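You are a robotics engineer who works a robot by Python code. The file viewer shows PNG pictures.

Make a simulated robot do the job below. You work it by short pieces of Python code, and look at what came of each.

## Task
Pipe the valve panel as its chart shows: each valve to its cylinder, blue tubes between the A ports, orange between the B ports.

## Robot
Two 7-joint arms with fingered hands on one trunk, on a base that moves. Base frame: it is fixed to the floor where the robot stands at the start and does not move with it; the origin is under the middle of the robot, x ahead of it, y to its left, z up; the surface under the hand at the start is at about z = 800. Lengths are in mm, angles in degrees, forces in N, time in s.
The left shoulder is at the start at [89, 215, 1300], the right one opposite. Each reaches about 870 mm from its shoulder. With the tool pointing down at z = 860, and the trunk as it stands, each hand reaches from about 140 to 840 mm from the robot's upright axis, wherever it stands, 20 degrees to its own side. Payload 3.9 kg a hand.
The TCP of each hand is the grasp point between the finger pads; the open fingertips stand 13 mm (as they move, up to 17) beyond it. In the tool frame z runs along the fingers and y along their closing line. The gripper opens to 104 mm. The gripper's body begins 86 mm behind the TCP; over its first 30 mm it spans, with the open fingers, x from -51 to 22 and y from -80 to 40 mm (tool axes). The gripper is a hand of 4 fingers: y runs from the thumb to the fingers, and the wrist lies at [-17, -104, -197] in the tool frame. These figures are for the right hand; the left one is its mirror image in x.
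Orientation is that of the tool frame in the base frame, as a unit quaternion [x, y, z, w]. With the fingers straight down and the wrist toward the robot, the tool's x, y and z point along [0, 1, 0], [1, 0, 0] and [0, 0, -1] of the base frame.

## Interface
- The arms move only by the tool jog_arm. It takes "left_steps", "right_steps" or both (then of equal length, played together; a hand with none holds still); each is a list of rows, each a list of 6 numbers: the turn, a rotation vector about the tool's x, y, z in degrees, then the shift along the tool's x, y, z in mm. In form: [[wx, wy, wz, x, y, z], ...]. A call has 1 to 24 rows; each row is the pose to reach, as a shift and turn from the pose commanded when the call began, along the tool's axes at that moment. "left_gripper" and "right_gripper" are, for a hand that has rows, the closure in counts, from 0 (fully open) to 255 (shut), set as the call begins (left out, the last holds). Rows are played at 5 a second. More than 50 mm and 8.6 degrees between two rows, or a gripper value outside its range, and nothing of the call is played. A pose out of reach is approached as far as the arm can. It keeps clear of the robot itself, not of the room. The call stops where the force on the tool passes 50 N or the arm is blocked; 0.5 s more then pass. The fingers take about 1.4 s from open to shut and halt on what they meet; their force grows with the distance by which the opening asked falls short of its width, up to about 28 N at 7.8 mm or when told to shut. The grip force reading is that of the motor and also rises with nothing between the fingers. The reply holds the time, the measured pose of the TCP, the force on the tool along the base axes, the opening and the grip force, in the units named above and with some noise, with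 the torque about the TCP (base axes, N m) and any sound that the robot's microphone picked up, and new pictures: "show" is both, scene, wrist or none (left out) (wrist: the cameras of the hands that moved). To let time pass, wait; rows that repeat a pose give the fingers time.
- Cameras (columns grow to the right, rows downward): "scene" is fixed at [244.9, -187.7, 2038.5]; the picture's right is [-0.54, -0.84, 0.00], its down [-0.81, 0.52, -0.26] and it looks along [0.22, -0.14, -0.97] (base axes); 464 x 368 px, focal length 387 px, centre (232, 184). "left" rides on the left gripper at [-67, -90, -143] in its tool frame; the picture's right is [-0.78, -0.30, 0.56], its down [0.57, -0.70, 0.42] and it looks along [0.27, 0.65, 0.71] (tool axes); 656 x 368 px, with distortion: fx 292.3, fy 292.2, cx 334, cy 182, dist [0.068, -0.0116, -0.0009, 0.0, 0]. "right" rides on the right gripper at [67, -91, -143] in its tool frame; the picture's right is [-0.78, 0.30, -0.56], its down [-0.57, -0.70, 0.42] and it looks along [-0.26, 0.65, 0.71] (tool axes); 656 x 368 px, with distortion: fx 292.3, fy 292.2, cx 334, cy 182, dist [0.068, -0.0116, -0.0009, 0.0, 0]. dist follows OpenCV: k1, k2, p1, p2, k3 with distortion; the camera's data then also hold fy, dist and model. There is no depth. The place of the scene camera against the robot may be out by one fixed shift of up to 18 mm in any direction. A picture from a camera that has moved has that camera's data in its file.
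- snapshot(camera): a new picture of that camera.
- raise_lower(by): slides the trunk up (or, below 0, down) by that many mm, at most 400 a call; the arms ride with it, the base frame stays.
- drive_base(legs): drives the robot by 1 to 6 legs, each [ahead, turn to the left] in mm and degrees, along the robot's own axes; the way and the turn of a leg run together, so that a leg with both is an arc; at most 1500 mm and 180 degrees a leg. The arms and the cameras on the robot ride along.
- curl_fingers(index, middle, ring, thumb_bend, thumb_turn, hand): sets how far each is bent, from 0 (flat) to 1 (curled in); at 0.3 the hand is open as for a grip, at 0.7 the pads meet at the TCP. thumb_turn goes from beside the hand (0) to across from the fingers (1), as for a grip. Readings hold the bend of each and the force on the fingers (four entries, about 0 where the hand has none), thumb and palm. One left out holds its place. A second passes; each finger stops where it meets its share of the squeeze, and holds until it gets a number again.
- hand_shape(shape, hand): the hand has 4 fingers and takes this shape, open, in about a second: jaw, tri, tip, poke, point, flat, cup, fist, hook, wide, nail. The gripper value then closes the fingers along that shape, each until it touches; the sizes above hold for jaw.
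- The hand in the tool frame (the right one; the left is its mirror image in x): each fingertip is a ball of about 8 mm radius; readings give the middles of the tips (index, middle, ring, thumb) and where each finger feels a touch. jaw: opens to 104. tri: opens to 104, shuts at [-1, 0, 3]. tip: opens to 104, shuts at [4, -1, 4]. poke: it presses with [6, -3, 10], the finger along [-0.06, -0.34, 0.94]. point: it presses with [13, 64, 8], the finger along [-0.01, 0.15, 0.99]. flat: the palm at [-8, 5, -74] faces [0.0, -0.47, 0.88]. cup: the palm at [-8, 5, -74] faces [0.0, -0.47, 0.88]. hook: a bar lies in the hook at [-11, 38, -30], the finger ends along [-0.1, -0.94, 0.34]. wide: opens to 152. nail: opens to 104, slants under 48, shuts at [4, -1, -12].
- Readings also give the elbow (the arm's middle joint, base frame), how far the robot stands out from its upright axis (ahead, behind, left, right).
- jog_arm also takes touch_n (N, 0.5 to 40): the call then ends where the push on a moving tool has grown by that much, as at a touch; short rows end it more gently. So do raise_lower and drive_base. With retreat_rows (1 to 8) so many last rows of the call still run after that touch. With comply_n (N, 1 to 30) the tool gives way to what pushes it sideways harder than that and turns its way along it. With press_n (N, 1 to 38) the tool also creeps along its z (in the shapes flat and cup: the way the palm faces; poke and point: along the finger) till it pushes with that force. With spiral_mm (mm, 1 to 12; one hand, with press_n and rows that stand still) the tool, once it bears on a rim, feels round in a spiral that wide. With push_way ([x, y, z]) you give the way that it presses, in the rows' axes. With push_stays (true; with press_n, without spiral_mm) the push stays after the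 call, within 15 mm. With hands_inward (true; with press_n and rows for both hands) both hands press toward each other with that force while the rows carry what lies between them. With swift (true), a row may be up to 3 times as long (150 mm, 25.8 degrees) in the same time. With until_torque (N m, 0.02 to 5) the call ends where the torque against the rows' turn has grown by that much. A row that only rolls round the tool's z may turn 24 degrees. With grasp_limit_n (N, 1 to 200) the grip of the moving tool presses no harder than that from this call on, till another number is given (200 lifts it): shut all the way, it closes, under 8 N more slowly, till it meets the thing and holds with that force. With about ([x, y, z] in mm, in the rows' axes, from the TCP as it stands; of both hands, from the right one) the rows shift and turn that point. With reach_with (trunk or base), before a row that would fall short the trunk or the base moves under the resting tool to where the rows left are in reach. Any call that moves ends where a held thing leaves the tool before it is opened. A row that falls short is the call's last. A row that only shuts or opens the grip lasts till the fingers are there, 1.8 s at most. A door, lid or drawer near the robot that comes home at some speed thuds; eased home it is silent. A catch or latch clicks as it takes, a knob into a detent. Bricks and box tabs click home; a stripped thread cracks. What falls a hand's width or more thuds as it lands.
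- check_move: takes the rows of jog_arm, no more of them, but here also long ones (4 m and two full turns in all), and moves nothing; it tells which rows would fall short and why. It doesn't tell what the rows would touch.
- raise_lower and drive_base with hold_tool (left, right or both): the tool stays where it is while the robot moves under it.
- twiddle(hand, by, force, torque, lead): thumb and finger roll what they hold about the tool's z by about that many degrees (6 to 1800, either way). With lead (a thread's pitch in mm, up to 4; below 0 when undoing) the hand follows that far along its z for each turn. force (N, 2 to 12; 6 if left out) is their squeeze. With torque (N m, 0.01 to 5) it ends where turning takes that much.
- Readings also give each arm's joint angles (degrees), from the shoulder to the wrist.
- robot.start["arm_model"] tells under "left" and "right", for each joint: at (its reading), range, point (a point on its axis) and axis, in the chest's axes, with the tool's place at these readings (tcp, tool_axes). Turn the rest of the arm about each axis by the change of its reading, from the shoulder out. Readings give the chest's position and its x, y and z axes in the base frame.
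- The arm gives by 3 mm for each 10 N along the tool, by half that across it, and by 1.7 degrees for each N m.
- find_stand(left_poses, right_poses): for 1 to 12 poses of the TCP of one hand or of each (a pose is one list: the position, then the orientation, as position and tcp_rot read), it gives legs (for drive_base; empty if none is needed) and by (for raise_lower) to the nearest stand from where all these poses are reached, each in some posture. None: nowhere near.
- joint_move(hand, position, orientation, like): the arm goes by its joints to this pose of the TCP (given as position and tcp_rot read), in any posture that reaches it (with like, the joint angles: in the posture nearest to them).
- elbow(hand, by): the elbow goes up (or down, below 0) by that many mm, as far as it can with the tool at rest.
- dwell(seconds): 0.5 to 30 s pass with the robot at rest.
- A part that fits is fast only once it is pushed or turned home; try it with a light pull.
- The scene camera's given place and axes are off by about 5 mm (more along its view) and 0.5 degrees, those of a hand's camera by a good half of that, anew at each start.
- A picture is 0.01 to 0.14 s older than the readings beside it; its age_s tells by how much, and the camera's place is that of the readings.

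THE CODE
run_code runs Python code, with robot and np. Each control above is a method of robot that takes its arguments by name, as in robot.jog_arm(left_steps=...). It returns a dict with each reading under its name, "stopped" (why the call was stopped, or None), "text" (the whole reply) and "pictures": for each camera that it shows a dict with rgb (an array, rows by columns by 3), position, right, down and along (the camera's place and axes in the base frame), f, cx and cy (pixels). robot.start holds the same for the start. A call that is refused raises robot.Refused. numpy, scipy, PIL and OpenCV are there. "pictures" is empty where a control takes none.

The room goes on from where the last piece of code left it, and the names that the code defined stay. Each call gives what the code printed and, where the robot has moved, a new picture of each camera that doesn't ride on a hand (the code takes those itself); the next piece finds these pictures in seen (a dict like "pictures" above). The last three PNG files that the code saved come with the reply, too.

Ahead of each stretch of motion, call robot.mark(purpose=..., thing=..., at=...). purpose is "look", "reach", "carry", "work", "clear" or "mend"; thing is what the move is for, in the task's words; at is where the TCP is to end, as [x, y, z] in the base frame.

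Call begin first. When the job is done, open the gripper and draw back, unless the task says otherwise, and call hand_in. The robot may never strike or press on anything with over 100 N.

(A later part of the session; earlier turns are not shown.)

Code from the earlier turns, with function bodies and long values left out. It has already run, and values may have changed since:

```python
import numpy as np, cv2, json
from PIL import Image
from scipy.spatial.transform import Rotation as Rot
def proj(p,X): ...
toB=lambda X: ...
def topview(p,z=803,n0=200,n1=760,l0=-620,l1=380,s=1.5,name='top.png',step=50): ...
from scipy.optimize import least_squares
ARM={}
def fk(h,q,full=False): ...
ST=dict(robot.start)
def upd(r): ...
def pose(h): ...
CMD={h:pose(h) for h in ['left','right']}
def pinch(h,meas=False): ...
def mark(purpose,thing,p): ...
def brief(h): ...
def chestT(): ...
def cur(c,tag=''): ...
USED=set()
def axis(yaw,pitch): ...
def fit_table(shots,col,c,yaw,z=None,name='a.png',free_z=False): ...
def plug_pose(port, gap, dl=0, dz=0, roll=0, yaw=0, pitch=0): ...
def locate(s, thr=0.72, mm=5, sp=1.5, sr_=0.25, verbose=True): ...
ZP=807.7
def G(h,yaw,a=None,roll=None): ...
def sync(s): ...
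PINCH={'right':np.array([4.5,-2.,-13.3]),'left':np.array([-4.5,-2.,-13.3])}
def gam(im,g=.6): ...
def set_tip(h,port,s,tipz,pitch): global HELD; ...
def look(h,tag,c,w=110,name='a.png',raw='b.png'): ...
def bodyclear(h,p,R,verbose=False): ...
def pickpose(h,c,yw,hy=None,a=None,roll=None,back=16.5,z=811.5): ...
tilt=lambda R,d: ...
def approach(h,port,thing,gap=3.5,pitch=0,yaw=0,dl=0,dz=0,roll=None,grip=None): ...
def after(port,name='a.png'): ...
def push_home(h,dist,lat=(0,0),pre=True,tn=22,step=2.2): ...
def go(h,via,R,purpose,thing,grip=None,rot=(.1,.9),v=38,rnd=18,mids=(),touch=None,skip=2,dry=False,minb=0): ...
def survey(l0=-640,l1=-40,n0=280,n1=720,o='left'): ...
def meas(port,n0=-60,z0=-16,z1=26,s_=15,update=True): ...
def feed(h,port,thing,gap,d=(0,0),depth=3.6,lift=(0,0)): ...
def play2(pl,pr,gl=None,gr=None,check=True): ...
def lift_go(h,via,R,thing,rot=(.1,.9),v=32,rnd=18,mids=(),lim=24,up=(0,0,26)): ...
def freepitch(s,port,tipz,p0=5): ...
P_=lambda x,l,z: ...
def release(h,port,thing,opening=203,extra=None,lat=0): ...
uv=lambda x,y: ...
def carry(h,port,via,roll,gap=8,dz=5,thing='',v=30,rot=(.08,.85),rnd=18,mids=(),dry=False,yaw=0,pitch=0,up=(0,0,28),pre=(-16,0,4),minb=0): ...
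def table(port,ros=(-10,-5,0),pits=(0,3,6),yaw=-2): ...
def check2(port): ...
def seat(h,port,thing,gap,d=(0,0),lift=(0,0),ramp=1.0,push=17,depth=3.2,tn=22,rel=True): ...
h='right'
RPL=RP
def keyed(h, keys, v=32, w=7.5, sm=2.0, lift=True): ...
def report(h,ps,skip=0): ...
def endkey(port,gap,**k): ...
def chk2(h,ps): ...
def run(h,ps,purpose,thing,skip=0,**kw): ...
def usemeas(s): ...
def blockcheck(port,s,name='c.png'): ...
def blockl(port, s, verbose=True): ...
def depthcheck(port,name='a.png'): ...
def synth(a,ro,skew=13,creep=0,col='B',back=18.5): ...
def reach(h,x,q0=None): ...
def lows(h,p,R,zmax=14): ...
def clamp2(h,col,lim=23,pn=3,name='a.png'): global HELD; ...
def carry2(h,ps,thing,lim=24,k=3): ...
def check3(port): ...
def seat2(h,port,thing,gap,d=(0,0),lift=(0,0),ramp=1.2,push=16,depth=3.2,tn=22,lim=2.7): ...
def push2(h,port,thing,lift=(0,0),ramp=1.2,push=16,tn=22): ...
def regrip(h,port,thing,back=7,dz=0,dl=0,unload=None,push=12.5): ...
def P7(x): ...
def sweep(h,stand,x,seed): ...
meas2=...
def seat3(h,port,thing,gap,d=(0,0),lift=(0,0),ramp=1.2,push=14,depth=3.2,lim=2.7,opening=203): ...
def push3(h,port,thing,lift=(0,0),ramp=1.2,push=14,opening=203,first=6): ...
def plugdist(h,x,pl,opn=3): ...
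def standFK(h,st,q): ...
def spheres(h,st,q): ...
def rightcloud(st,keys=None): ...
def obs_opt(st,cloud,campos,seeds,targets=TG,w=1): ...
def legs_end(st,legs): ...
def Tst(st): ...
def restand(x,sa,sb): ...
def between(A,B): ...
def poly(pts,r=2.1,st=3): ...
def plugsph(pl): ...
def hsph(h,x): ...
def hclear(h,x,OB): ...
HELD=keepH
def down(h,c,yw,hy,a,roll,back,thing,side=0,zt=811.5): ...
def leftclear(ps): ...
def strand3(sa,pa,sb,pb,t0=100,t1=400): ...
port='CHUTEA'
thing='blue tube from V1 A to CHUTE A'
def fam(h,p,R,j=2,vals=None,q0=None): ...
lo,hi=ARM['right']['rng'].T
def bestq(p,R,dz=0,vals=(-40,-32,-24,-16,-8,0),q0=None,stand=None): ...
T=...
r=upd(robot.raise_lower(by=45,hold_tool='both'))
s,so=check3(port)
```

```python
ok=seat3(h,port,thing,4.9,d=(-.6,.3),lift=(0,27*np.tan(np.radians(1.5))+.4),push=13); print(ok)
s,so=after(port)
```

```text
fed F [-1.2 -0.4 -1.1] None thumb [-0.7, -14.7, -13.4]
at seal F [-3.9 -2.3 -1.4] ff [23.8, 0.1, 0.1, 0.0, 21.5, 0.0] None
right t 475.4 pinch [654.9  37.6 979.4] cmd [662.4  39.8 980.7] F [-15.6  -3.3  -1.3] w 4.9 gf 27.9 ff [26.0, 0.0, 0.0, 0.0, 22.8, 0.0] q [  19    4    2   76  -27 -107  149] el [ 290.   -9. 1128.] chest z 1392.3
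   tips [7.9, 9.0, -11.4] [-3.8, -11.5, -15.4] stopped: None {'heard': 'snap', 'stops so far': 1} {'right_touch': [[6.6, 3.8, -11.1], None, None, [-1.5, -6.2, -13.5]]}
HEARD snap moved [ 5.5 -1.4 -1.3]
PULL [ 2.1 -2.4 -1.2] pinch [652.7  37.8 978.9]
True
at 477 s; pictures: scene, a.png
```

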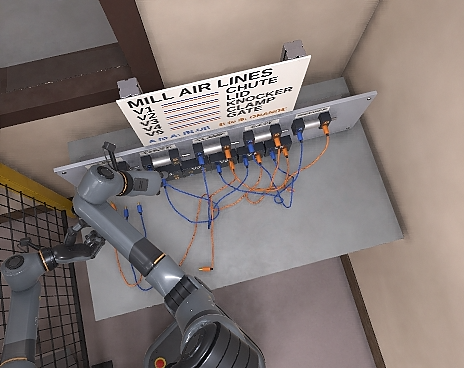

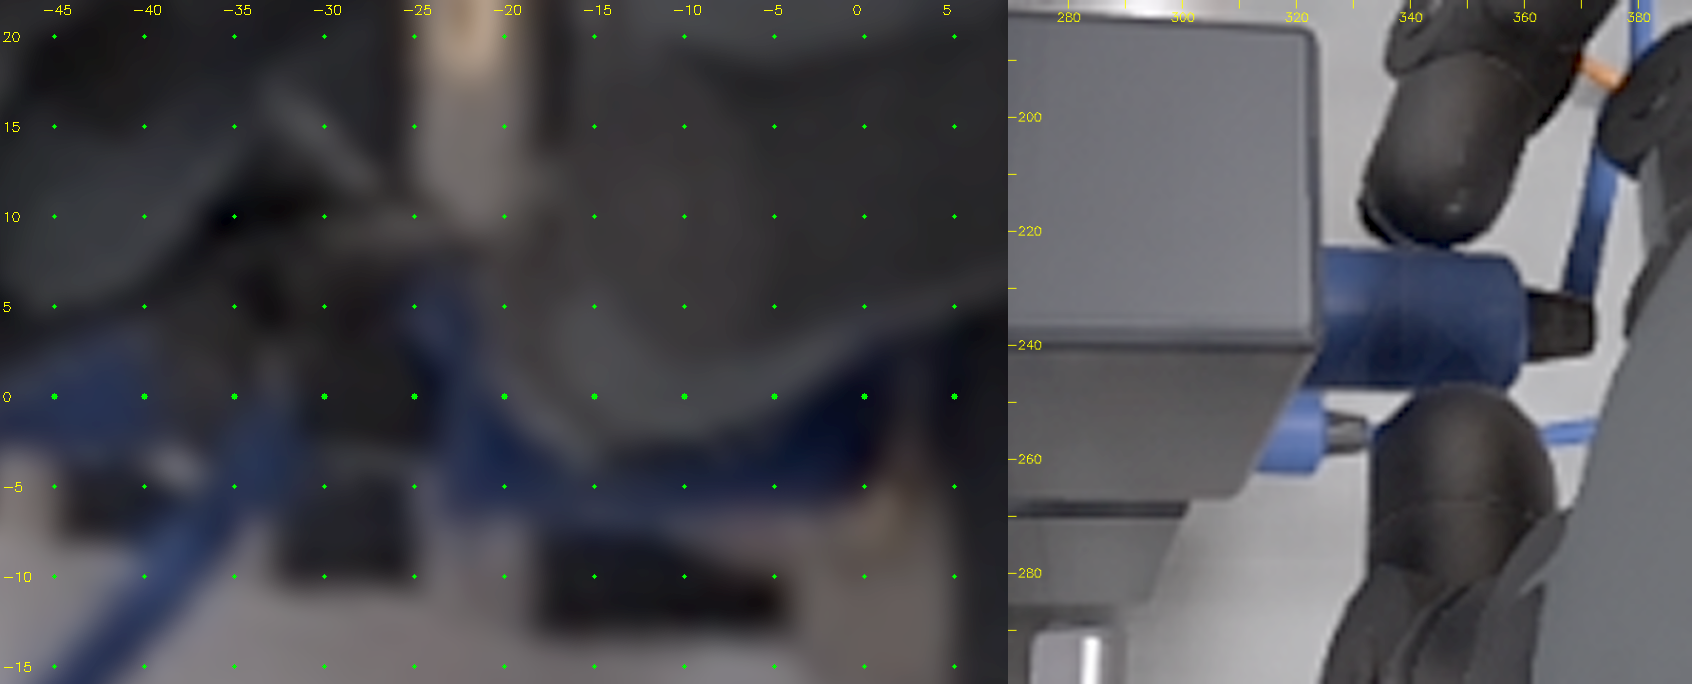

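```python
print(USED)
sc,so=survey(l0=-300,l1=300,n0=280,n1=720)
Image.fromarray(cv2.resize(gam(so['p']['rgb'])[::-1,::-1][90:330,200:520],None,fx=4,fy=4,interpolation=cv2.INTER_CUBIC)).save('b.png')
Image.fromarray(cv2.resize(gam(s['p']['rgb']),None,fx=2,fy=2,interpolation=cv2.INTER_CUBIC)).save('c.png')
```

```text
{'KNOCKERB', 'GATEA', 'CLAMPB', 'V1A', 'V5B', 'V3B', 'GATEB', 'V3A', 'V4B', 'KNOCKERA', 'CLAMPA', 'V5A', 'CHUTEA', 'V4A'}
at 477 s; pictures: a.png, b.png, c.png
```

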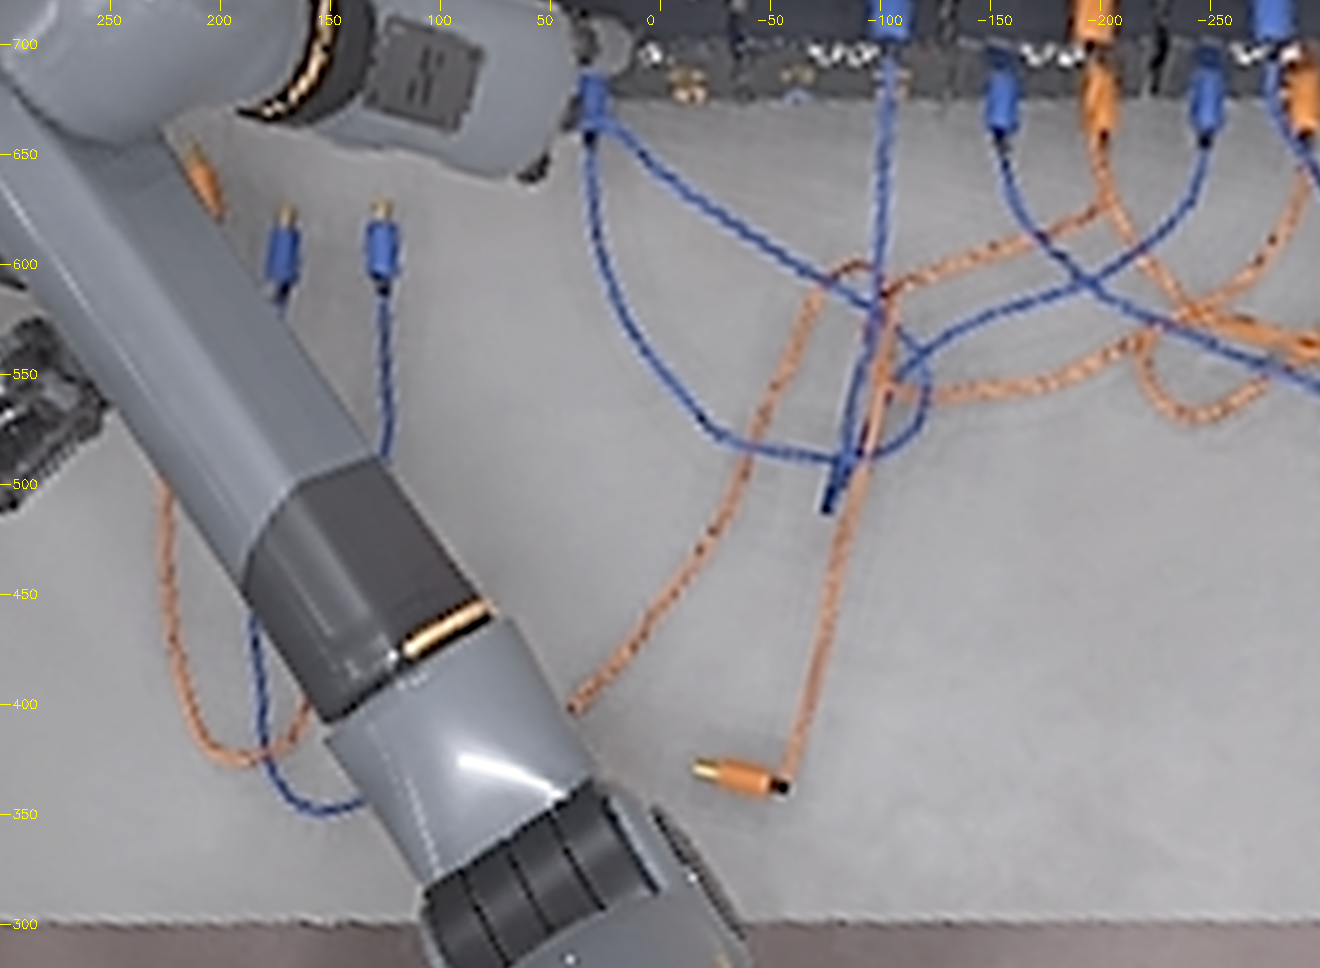

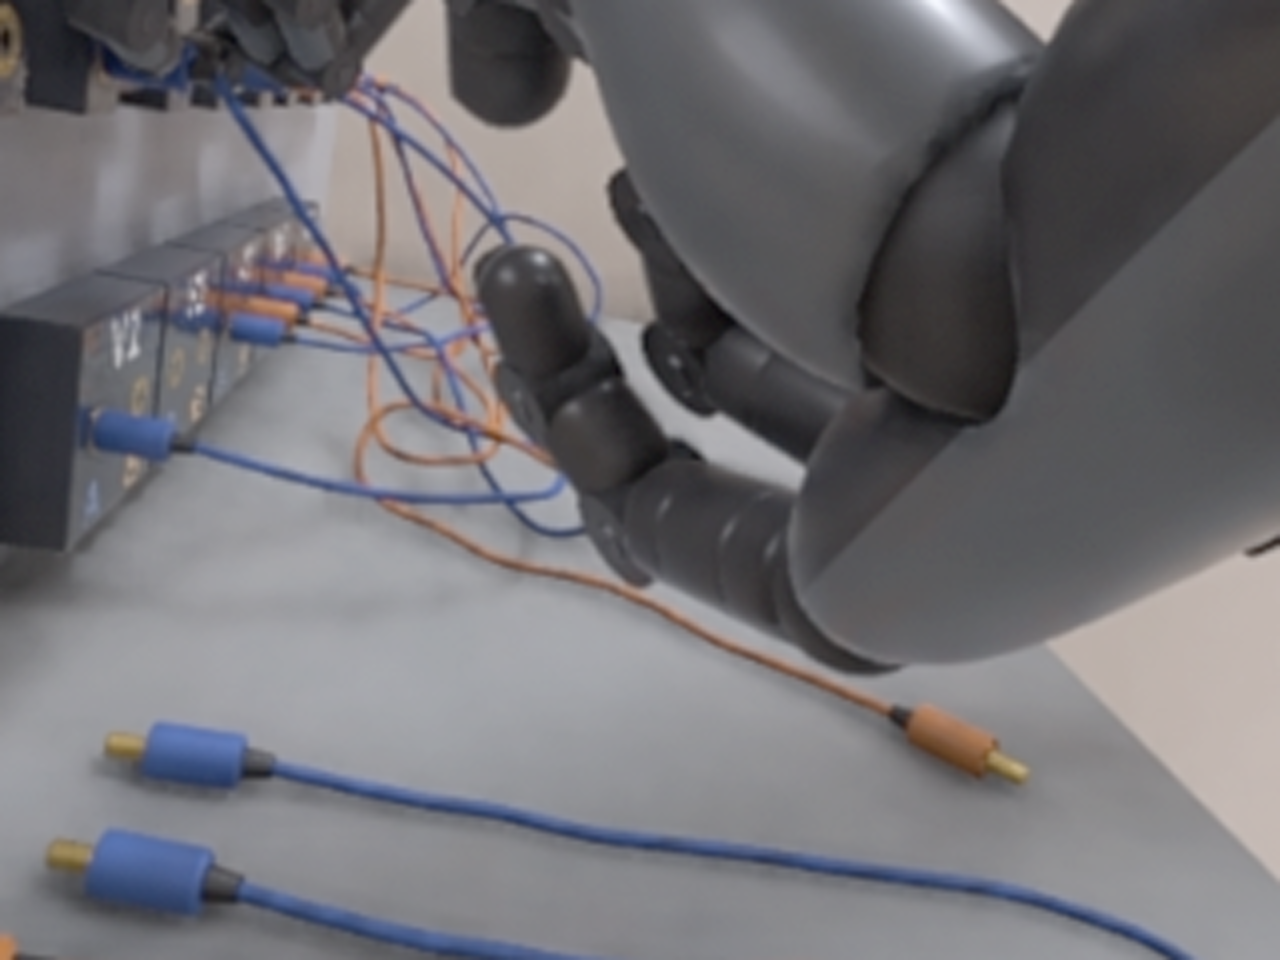

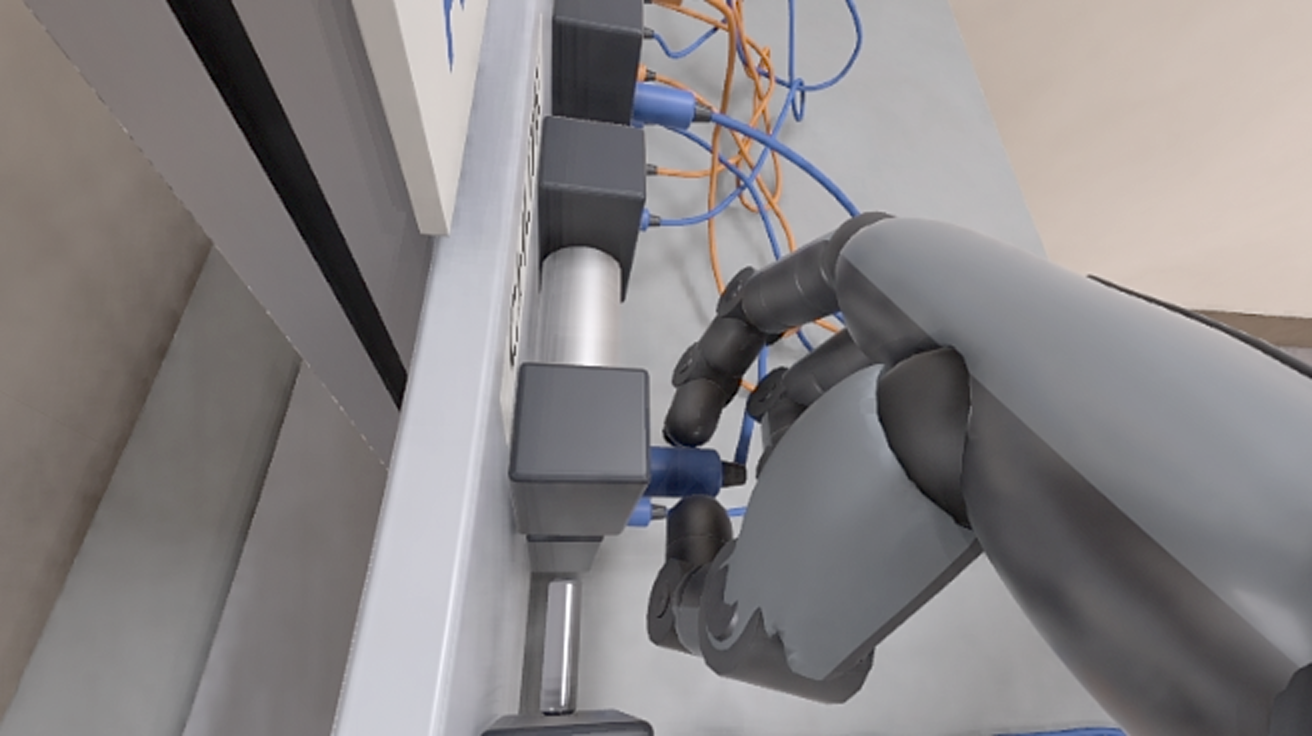

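```python
U0=set(USED)
def trial(port,extra,rolls):
    USED.clear(); USED.update(U0|set(extra))
    for ro in rolls:
        p,R=plug_pose(port,-11,roll=ro,pitch=2,yaw=-2); print(port,extra,ro,end=' '); bodyclear(h,p,R,True)
    USED.clear(); USED.update(U0)
trial('V1B',[],(8,14,20,26)); trial('V1B',['CHUTEB'],(14,20)); trial('V2A',['V1B','CHUTEB'],(8,14,20,26)); trial('V2B',['V1B','CHUTEB','V2A'],(3,8,14)); trial('CHUTEB',['V1B'],(3,8,14,20)); trial('LIDB',['LIDA'],(3,8,14))
so['pc']=so['pk']; ca,ya=fit_table([so],'O',np.array([369,58]),132); print(ca,ya)
cb,yb=fit_table([sc] if 'pc' in sc else [dict(sc,pc=sc['p'])],'O',np.array([368,-27]),85,name='b.png'); print(cb,yb)
```

```text
V1B [] 8 plugs cuff 1 | panel thIP 3 | bench rPIP 51 | cam-plugs 32 cam-panel -3 wrist [ 595.   77. 1039.]
V1B [] 14 plugs cuff 4 | panel thIP 4 | bench rPIP 49 | cam-plugs 39 cam-panel -1 wrist [ 594.   57. 1048.]
V1B [] 20 plugs thIP 9 | panel thIP 4 | bench rPIP 48 | cam-plugs 50 cam-panel 1 wrist [ 593.   37. 1054.]
V1B [] 26 plugs thIP 12 | panel thIP 4 | bench rPIP 46 | cam-plugs 62 cam-panel 2 wrist [ 592.   15. 1059.]
V1B ['CHUTEB'] 14 plugs cuff 4 | panel thIP 4 | bench rPIP 49 | cam-plugs 39 cam-panel -1 wrist [ 594.   57. 1048.]
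V1B ['CHUTEB'] 20 plugs palm2 7 | panel thIP 4 | bench rPIP 48 | cam-plugs 50 cam-panel 1 wrist [ 593.   37. 1054.]
V2A ['V1B', 'CHUTEB'] 8 plugs palm2 -3 | panel thIP 4 | bench rPIP 51 | cam-plugs 39 cam-panel -1 wrist [ 595.   29. 1039.]
V2A ['V1B', 'CHUTEB'] 14 plugs palm2 -4 | panel thIP 4 | bench rPIP 49 | cam-plugs 38 cam-panel -0 wrist [ 594.    9. 1048.]
V2A ['V1B', 'CHUTEB'] 20 plugs palm2 -2 | panel thIP 4 | bench rPIP 48 | cam-plugs 40 cam-panel 1 wrist [ 593.  -11. 1054.]
V2A ['V1B', 'CHUTEB'] 26 plugs palm2 3 | panel thIP 4 | bench rPIP 46 | cam-plugs 45 cam-panel 2 wrist [ 592.  -33. 1059.]
V2B ['V1B', 'CHUTEB', 'V2A'] 3 plugs cuff -1 | panel thIP 3 | bench rPIP 52 | cam-plugs 27 cam-panel -8 wrist [ 595.    2. 1030.]
V2B ['V1B', 'CHUTEB', 'V2A'] 8 plugs cuff 0 | panel thIP 3 | bench rPIP 51 | cam-plugs 33 cam-panel -3 wrist [ 594.  -13. 1039.]
V2B ['V1B', 'CHUTEB', 'V2A'] 14 plugs iPIP -1 | panel thIP 4 | bench rPIP 49 | cam-plugs 43 cam-panel -0 wrist [ 593.  -33. 1048.]
CHUTEB ['V1B'] 3 plugs iPIP 21 | panel thIP 3 | bench rPIP 172 | cam-plugs 143 cam-panel 5 wrist [ 595.   73. 1149.]
CHUTEB ['V1B'] 8 plugs iPIP 17 | panel thIP 3 | bench rPIP 170 | cam-plugs 150 cam-panel 5 wrist [ 594.   57. 1158.]
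CHUTEB ['V1B'] 14 plugs iPIP 14 | panel thIP 4 | bench rPIP 169 | cam-plugs 158 cam-panel 6 wrist [ 593.   38. 1167.]
CHUTEB ['V1B'] 20 plugs iPIP 11 | panel thIP 5 | bench rPIP 167 | cam-plugs 166 cam-panel 7 wrist [ 593.   17. 1174.]
LIDB ['LIDA'] 3 plugs iPIP 21 | panel thIP 3 | bench rPIP 172 | cam-plugs 143 cam-panel 75 wrist [ 596.  223. 1149.]
LIDB ['LIDA'] 8 plugs iPIP 17 | panel thIP 3 | bench rPIP 170 | cam-plugs 150 cam-panel 81 wrist [ 595.  207. 1158.]
LIDB ['LIDA'] 14 plugs iPIP 14 | panel thIP 3 | bench rPIP 169 | cam-plugs 158 cam-panel 87 wrist [ 594.  188. 1167.]
[372.3  58.5 807.7] 137.31974480243017
[369.4 -28.2 807.7] 73.64971548072808
at 477 s; pictures: a.png, b.png
```

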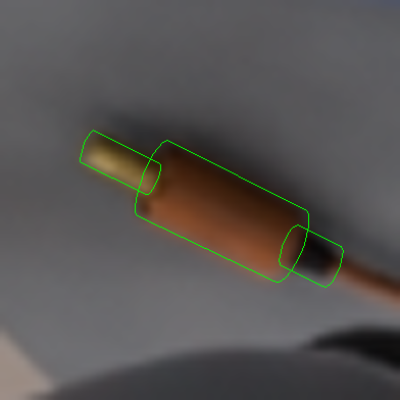

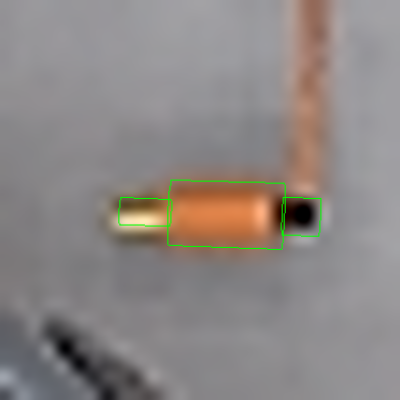

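```python
trial('V2A',['V1B'],(14,20)); trial('V2B',['V1B','V2A'],(3,8,14))
def tv2uv(pix,l1=300,n1=720,s_=2.2,z=805):
    pix=np.array(pix,float); return proj(sc['p'],toB(np.c_[n1-pix[:,1]/s_,l1-pix[:,0]/s_,np.full(len(pix),z)]))
def ob2uv(pix,x0=200,y0=90,k=4):
    pix=np.array(pix,float); return np.stack([655-((pix[:,0]+.5)/k-.5+x0),367-((pix[:,1]+.5)/k-.5+y0)],1)
scx=dict(sc,pk=sc['p'])
B2U=strand3(so,ob2uv([(228,95),(265,158),(300,212),(340,280),(375,340),(410,395),(440,418)]),scx,tv2uv([(605,122),(700,200),(790,265),(870,303),(920,345),(930,400)]),200,700)
B2L=strand3(so,ob2uv([(200,450),(280,475),(360,492),(440,498),(510,497),(555,488)]),scx,tv2uv([(590,145),(605,280),(650,360),(720,435),(840,462),(900,445),(930,400)]),200,700)
for hy in(120,128):
    p,R=pickpose(h,ca,ya,hy,27,4,17.5); print(lows(h,p,R,12),reach(h,(p,R)))
```

```text
V2A ['V1B'] 14 plugs thIP 10 | panel thIP 4 | bench rPIP 49 | cam-plugs 66 cam-panel -0 wrist [ 594.    9. 1048.]
V2A ['V1B'] 20 plugs thIP 14 | panel thIP 4 | bench rPIP 48 | cam-plugs 66 cam-panel 1 wrist [ 593.  -11. 1054.]
V2B ['V1B', 'V2A'] 3 plugs thIP 0 | panel thIP 3 | bench rPIP 52 | cam-plugs 65 cam-panel -8 wrist [ 595.    2. 1030.]
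V2B ['V1B', 'V2A'] 8 plugs thIP 3 | panel thIP 3 | bench rPIP 51 | cam-plugs 57 cam-panel -3 wrist [ 594.  -13. 1039.]
V2B ['V1B', 'V2A'] 14 plugs iPIP -1 | panel thIP 4 | bench rPIP 49 | cam-plugs 48 cam-panel -0 wrist [ 593.  -33. 1048.]
[398.4 253.6] 7.97 [637.9  13.  970.3] on z=803 [ 1803.  -4988.7   803. ]
[389.1 237.9] 1.68 [624.8  10.7 952.6] on z=803 [  995.8 -1868.    803. ]
[380.4 224.4] 0.03 [613.9  -1.9 935.7] on z=803 [  794.8 -1109.4   803. ]
[370.4 207.4] 0.0 [600.7 -24.6 911.1] on z=803 [ 677.6 -651.4  803. ]
[361.6 192.4] 0.02 [587.6 -50.7 885.5] on z=803 [ 619.9 -425.2  803. ]
[352.9 178.6] 0.01 [573.2 -89.7 855.5] on z=803 [ 582.9 -288.   803. ]
[345.4 172.9] 0.02 [ 559.6 -112.7  840.9] on z=803 [ 562.2 -247.6  803. ]
[405.4 164.9] 0.03 [633.   25.6 856.8] on z=803 [ 668.6 -130.9  803. ]
[385.4 158.6] 0.0 [606.6  23.  851.4] on z=803 [ 627.5 -112.9  803. ]
[365.4 154.4] 0.03 [579.9  19.3 848.3] on z=803 [ 590.1 -106.3  803. ]
[345.4 152.9] 0.02 [553.1   4.2 845.1] on z=803 [ 554.2 -114.3  803. ]
[327.9 153.1] 0.0 [527.8 -17.9 841.7] on z=803 [ 521.9 -130.3  803. ]
[316.6 155.4] 0.02 [506.1 -82.2 826.6] on z=803 [ 499.6 -153.8  803. ]
[('thIP', [364, 25], 10, np.float64(8.6)), ('thD', [371, 32], 8, np.float64(5.5)), ('iDIP', [407, 60], 8, np.float64(9.5)), ('mPIP', [427, 44], 10, np.float64(9.0)), ('rPIP', [433, 24], 10, np.float64(2.0)), ('rDIP', [413, 12], 9, np.float64(6.8))] ('every row is in reach', array([-25,  50, -41,  96, -13,  -4,  83,   0]), 61)
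[('thIP', [368, 23], 10, np.float64(8.6)), ('thD', [373, 30], 8, np.float64(5.5)), ('iDIP', [405, 63], 8, np.float64(9.5)), ('mPIP', [427, 50], 10, np.float64(9.0)), ('rPIP', [436, 31], 10, np.float64(2.0)), ('rDIP', [418, 17], 9, np.float64(6.8))] ('every row is in reach', array([-19,  56, -48,  96,  -5,  -1,  76,   0]), 61)
at 477 s; pictures: scene
```

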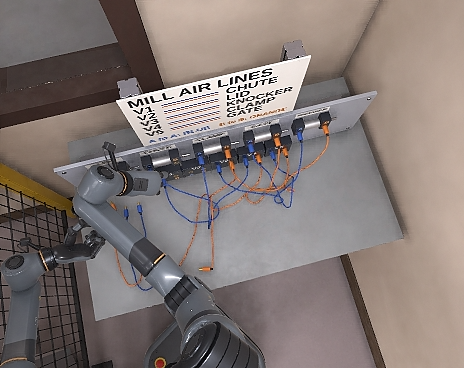

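```python
thing='orange tube from V1 B to CHUTE B'
g=pinch(h); R0=CMD[h][1]; hy=130; Rg=G(h,hy,27,3); gp=np.r_[ca[:2],ZP]-17.5*axis(ya,0)[:,0]
keys=[(g+[-14,0,16],R0),((590,45,1000),G(h,8,24,8)),((500,55,965),G(h,55,25,5)),((420,52,920),G(h,105,26,3)),((gp[0],gp[1],889),Rg)]
ps=keyed(h,keys,v=36,w=8); print('left',leftclear(ps))
r=run(h,ps,'reach',thing,skip=2,grip=196)
if r is not None and not r['stopped']:
    mark('reach',thing,CMD[h][0]-[0,0,45]); r=upd(robot.raise_lower(by=-45,hold_tool='left')); print(r['stopped'])
    for hh in('left','right'): CMD[hh]=pose(hh)
    brief(h)
    s=look(h,'hov',ca,w=90,name='c.png'); sync(s); so=cur('left','o'); locate(so,thr=.75); so['pc']=so['pk']
    c,yw=fit_table([s],'O',ca,ya); print(c,yw)
```

```text
left 103
22 rows every row is in reach | cam 49 arm 61 body 25 j6 -108 j2 3
right t 482.3 pinch [383.9  46.5 888.4] cmd [385.2  46.6 889. ] F [-0.8  0.7  0. ] w 23.9 gf 0.0 ff [0.0, 0.0, 0.0, 0.0, 0.0, 0.0] q [-24  68 -43 112  -6  -4  82] el [ 253. -320. 1279.] chest z 1393.8
   tips [8.8, 19.3, -12.1] [0.0, -20.8, -13.4] stopped: None {'stops so far': 1} {}
None
right t 483.7 pinch [384.2  46.5 843.2] cmd [384.2  46.5 843.2] F [-0.3  0.1 -0.4] w 23.9 gf 0.0 ff [0.0, 0.0, 0.0, 0.0, 0.1, 0.1] q [-24  68 -44 110 -11  -3  86] el [ 253. -320. 1234.] chest z 1351.0
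   tips [8.8, 19.3, -12.1] [0.0, -20.8, -13.4] stopped: None {'stops so far': 1} {}
locate [0. 0. 0. 0. 0. 0.] {}
locate [-0.49 -0.46  1.74 -0.11 -0.08 -0.14] {'LIDA': (0.97, [-0.0, -0.2]), 'LIDB': (0.93, [0.0, 0.3]), 'V2A': (0.83, [0.0, -0.1])}
[371.93  55.32 807.7 ] 140.0193288014526
at 484 s; pictures: scene, b.png, c.png, a.png
```

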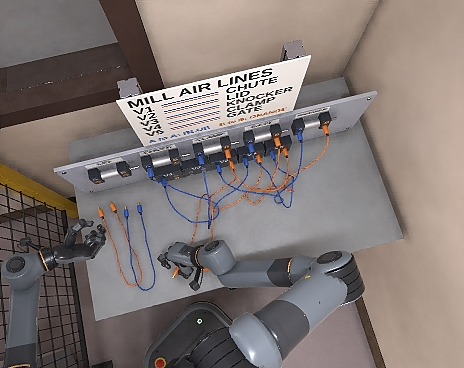

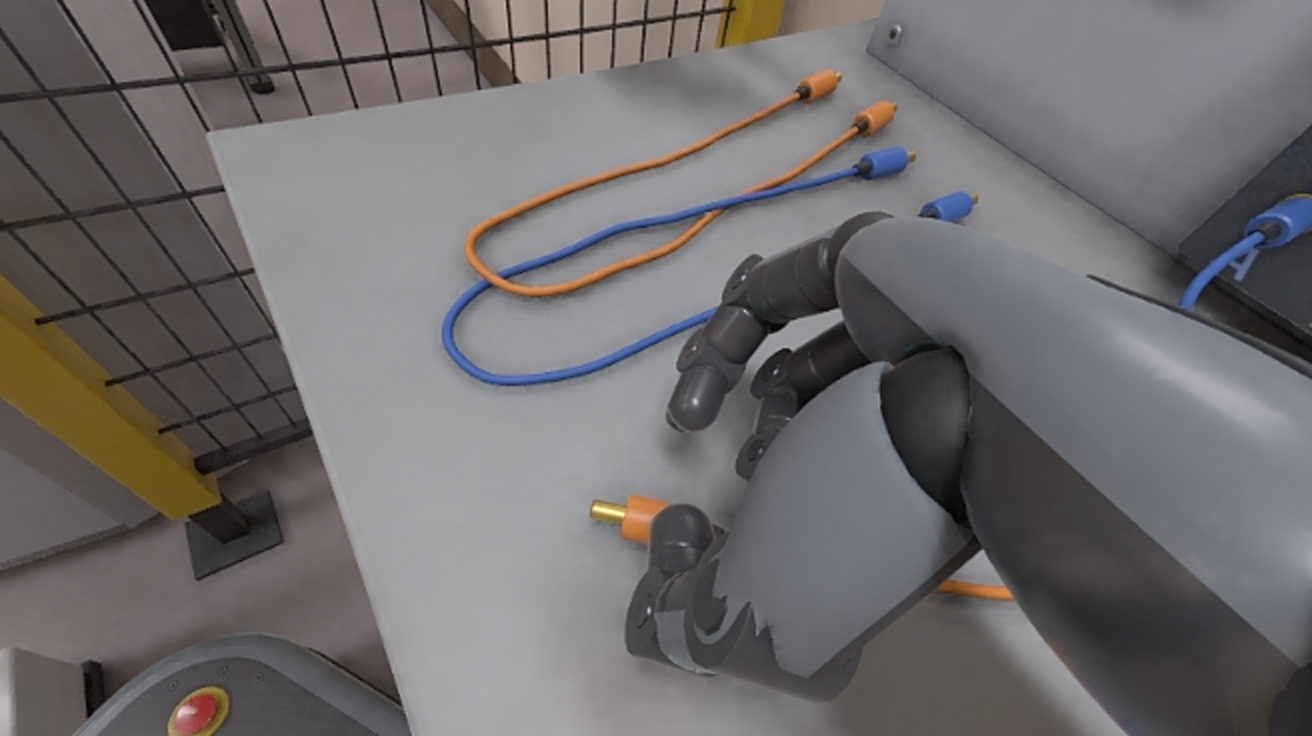

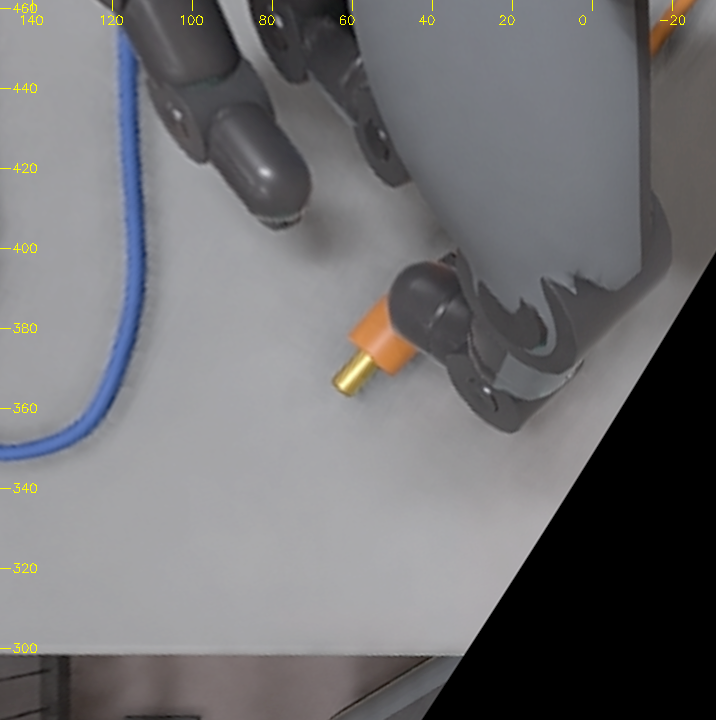

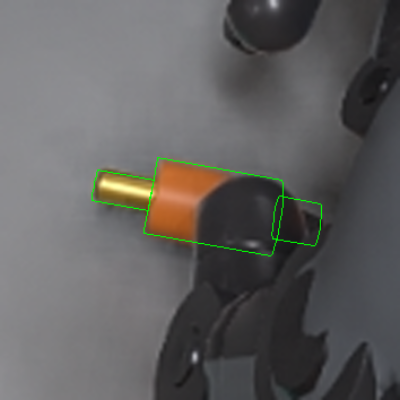

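```python
if down(h,c,yw,130,27,3,18,thing):
    s=cur(h,'dn'); locate(s); s['pc']=s['pk']; c1,y1=fit_table([s],'O',c,yw); pt,Rt=s['true']; print(c1,y1,'pinch in plug axes',axis(y1,0).T@(pt+Rt@PINCH[h]-c1))
    Image.fromarray(cv2.resize(gam(s['p']['rgb'][130:330,220:440]),None,fx=5,fy=5,interpolation=cv2.INTER_CUBIC)).save('c.png')
```

```text
STOP/short: stopped in row 4 (right hand): the force on the tool changed by as much as was asked; the commanded pose now lies on the row's line, as far along as the tool got [ 0.6 -0.7  1.3]
right t 486.4 pinch [386.2  43.  810.3] cmd [386.2  43.  810.3] F [ 0.2 -1.1  1.3] w 23.6 gf 0.0 ff [0.1, 0.0, 0.0, 0.0, 1.4, 0.0] q [-21  64 -46 103 -10   0  84] el [ 253. -309. 1210.] chest z 1351.0
   tips [8.8, 19.3, -12.1] [0.6, -20.5, -12.3] stopped: stopped in row 4 (right hand): the force on the tool changed by as much as was asked; the commanded pose now lies on the row's line, as far along as the tool got {'stops so far': 1, 'stopped in row 4 (right hand)': "the force on the tool changed by as much as was asked; the commanded pose now lies on the row's line, as far along as the tool got"} {'right_touch': [None, None, None, [-3.3, -14.2, -5.2]]}
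locate [0. 0. 0. 0. 0. 0.] {}
[372.81  53.94 807.7 ] 136.92997110126 pinch in plug axes [-17.27  -1.19   2.58]
at 486 s; pictures: scene, a.png, c.png
```

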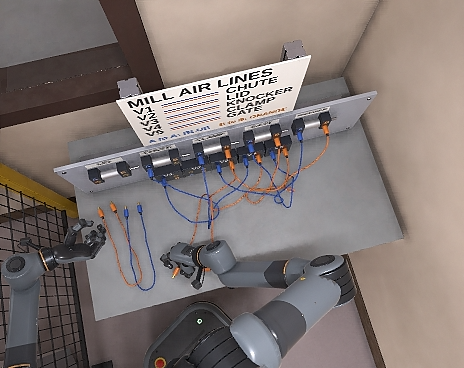

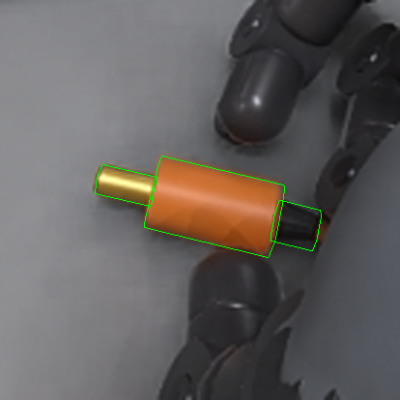

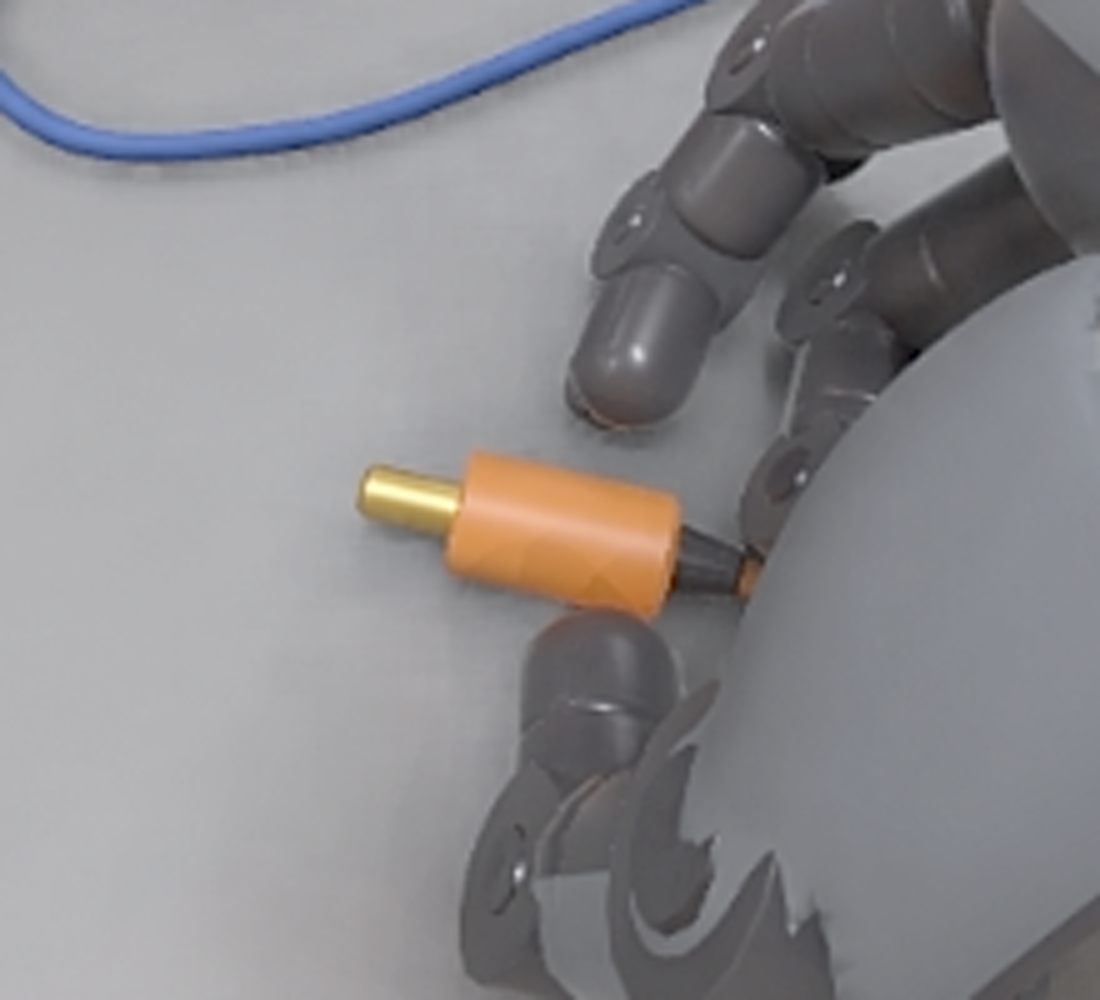

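```python
s=clamp2(h,'O',pn=3.5,lim=24)
port='V1B'; g=pinch(h); R0=CMD[h][1]; A=R0@HELD['A']; y0=np.degrees(np.arctan2(A[1,0],A[0,0])); print(y0)
for ro in (8,14,20,26):
    p,R=plug_pose(port,-11,roll=ro,pitch=3,yaw=-2); print(ro,end=' '); bodyclear(h,p,R,True)
ro=20
keys=[(g+[2,0,22],R0),((410,55,885),RPL(112,0,3)),((465,50,925),RPL(62,0,10)),((520,10,912),RPL(20,-1,16)),((560,-15,875),RPL(3,-2,ro)),((595,-21,864),RPL(0,-2,ro)),endkey(port,13,dz=0,roll=ro,yaw=-1,pitch=-2)]
ps=keyed(h,keys,v=30,w=8); ok=report(h,ps); lc=leftclear(ps); print('left',lc)
```

```text
right t 488.3 pinch [385.3  44.9 810.1] cmd [385.3  44.9 810.1] F [-1.1 -0.8  4.5] w 6.6 gf 24.2 ff [20.1, 0.1, 0.0, 0.0, 23.5, 0.1] q [-21  64 -46 103 -10   0  84] el [ 251. -310. 1210.] chest z 1349.6
   tips [8.0, 7.2, -12.1] [-1.4, -15.7, -13.7] stopped: None {'stops so far': 1} {'right_touch': [[6.2, 3.6, -8.8], None, None, [1.0, -9.3, -9.1]]}
locate [0. 0. 0. 0. 0. 0.] {}
held: pinch z 810.1 d [ 0.83 -0.34  0.44] pinch in plug axes [-16.21  -1.02   2.38] touch [[-14.7, -7.3, -1.1], [-14.8, 6.5, -2.6]]
149.79757983274547
8 plugs thIP 2 | panel thIP 4 | bench rPIP 46 | cam-plugs 29 cam-panel -2 wrist [ 581.   81. 1030.]
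14 plugs thIP 5 | panel thIP 4 | bench rPIP 44 | cam-plugs 37 cam-panel 4 wrist [ 580.   62. 1039.]
20 plugs thIP 8 | panel thIP 4 | bench rPIP 43 | cam-plugs 47 cam-panel 16 wrist [ 579.   42. 1047.]
26 plugs thIP 11 | panel thIP 4 | bench rPIP 41 | cam-plugs 60 cam-panel 15 wrist [ 578.   21. 1052.]
24 rows every row is in reach | cam 17 arm 60 body 13 j6 -96 j2 3
left 90
at 488 s; pictures: scene, a.png
```

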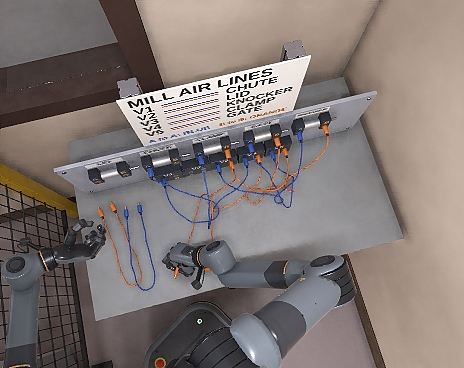

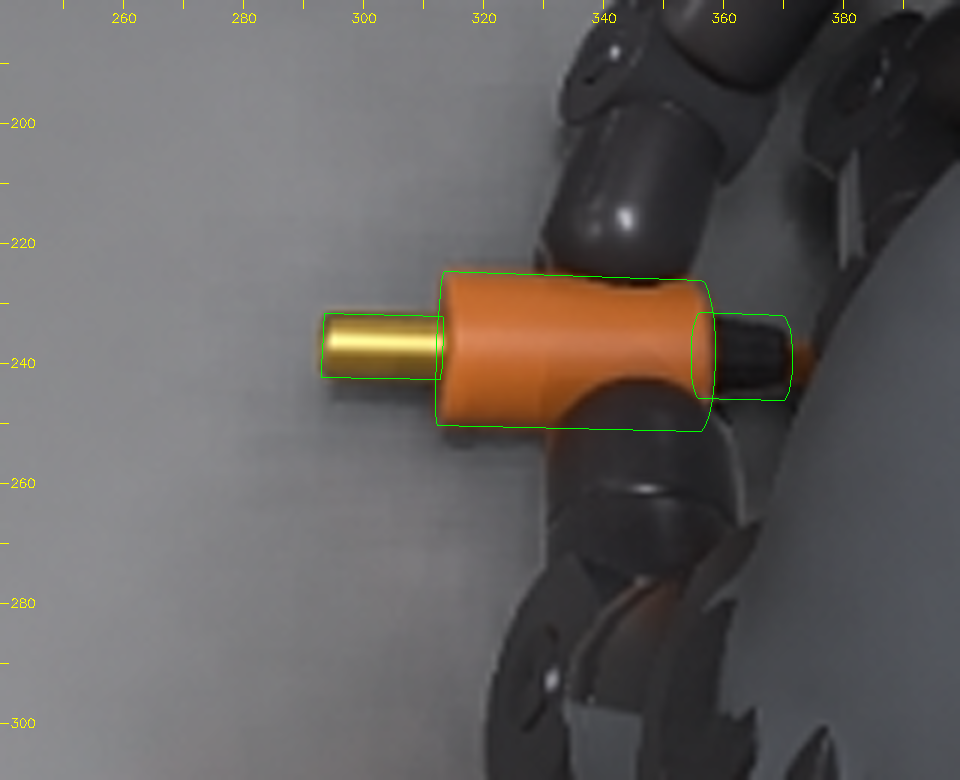

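```python
r=carry2(h,ps,thing)
if r is not None and not r['stopped']: s,so=meas2(port)
sc=cur('scene','survey'); Image.fromarray(gam(topview(sc['p'],z=805,l0=-300,l1=300,n0=280,n1=720,s=2.2,name=None,step=50),.8)).save('c.png')
```

```text
right t 489.4 pinch [394.1  46.4 842.9] cmd [393.1  47.5 845.4] F [ 0.4 -0.3 -0.4] w 3.8 gf 10.6 ff [11.4, 0.0, 0.0, 0.1, 11.8, 0.1] q [-29  63 -38 112 -10  -9  87] el [ 227. -321. 1221.] chest z 1349.6
   tips [8.0, 7.2, -12.1] [-1.8, -15.4, -12.9] stopped: None {'stops so far': 1} {'right_touch': [[4.8, 2.6, -9.9], None, None, [0.1, -9.6, -10.3]]}
right t 494.1 pinch [628.7 -21.2 858.5] cmd [627.2 -22.  861.1] F [-0.2  0.2 -0.3] w 2.1 gf 10.8 ff [13.0, 0.0, 0.0, 0.0, 13.5, 0.0] q [  4  12  -1  84  -9 -94 153] el [ 255.  -89. 1073.] chest z 1350.7
   tips [8.3, 5.6, -11.5] [-3.6, -13.0, -13.8] stopped: None {'stops so far': 1} {'right_touch': [[4.9, 2.7, -9.8], None, None, [-0.5, -9.6, -9.3]]}
locate [0. 0. 0. 0. 0. 0.] {}
obs [-0.61 -0.24  1.4   0.03 -0.08 -0.06] 2
slip [-0.61  3.02 -0.45] 6.2 1.2 | yaw 5.2 pitch -0.8 tip-port [-12.83   4.89  -1.28]
at 494 s; pictures: scene, a.png, b.png, c.png
```

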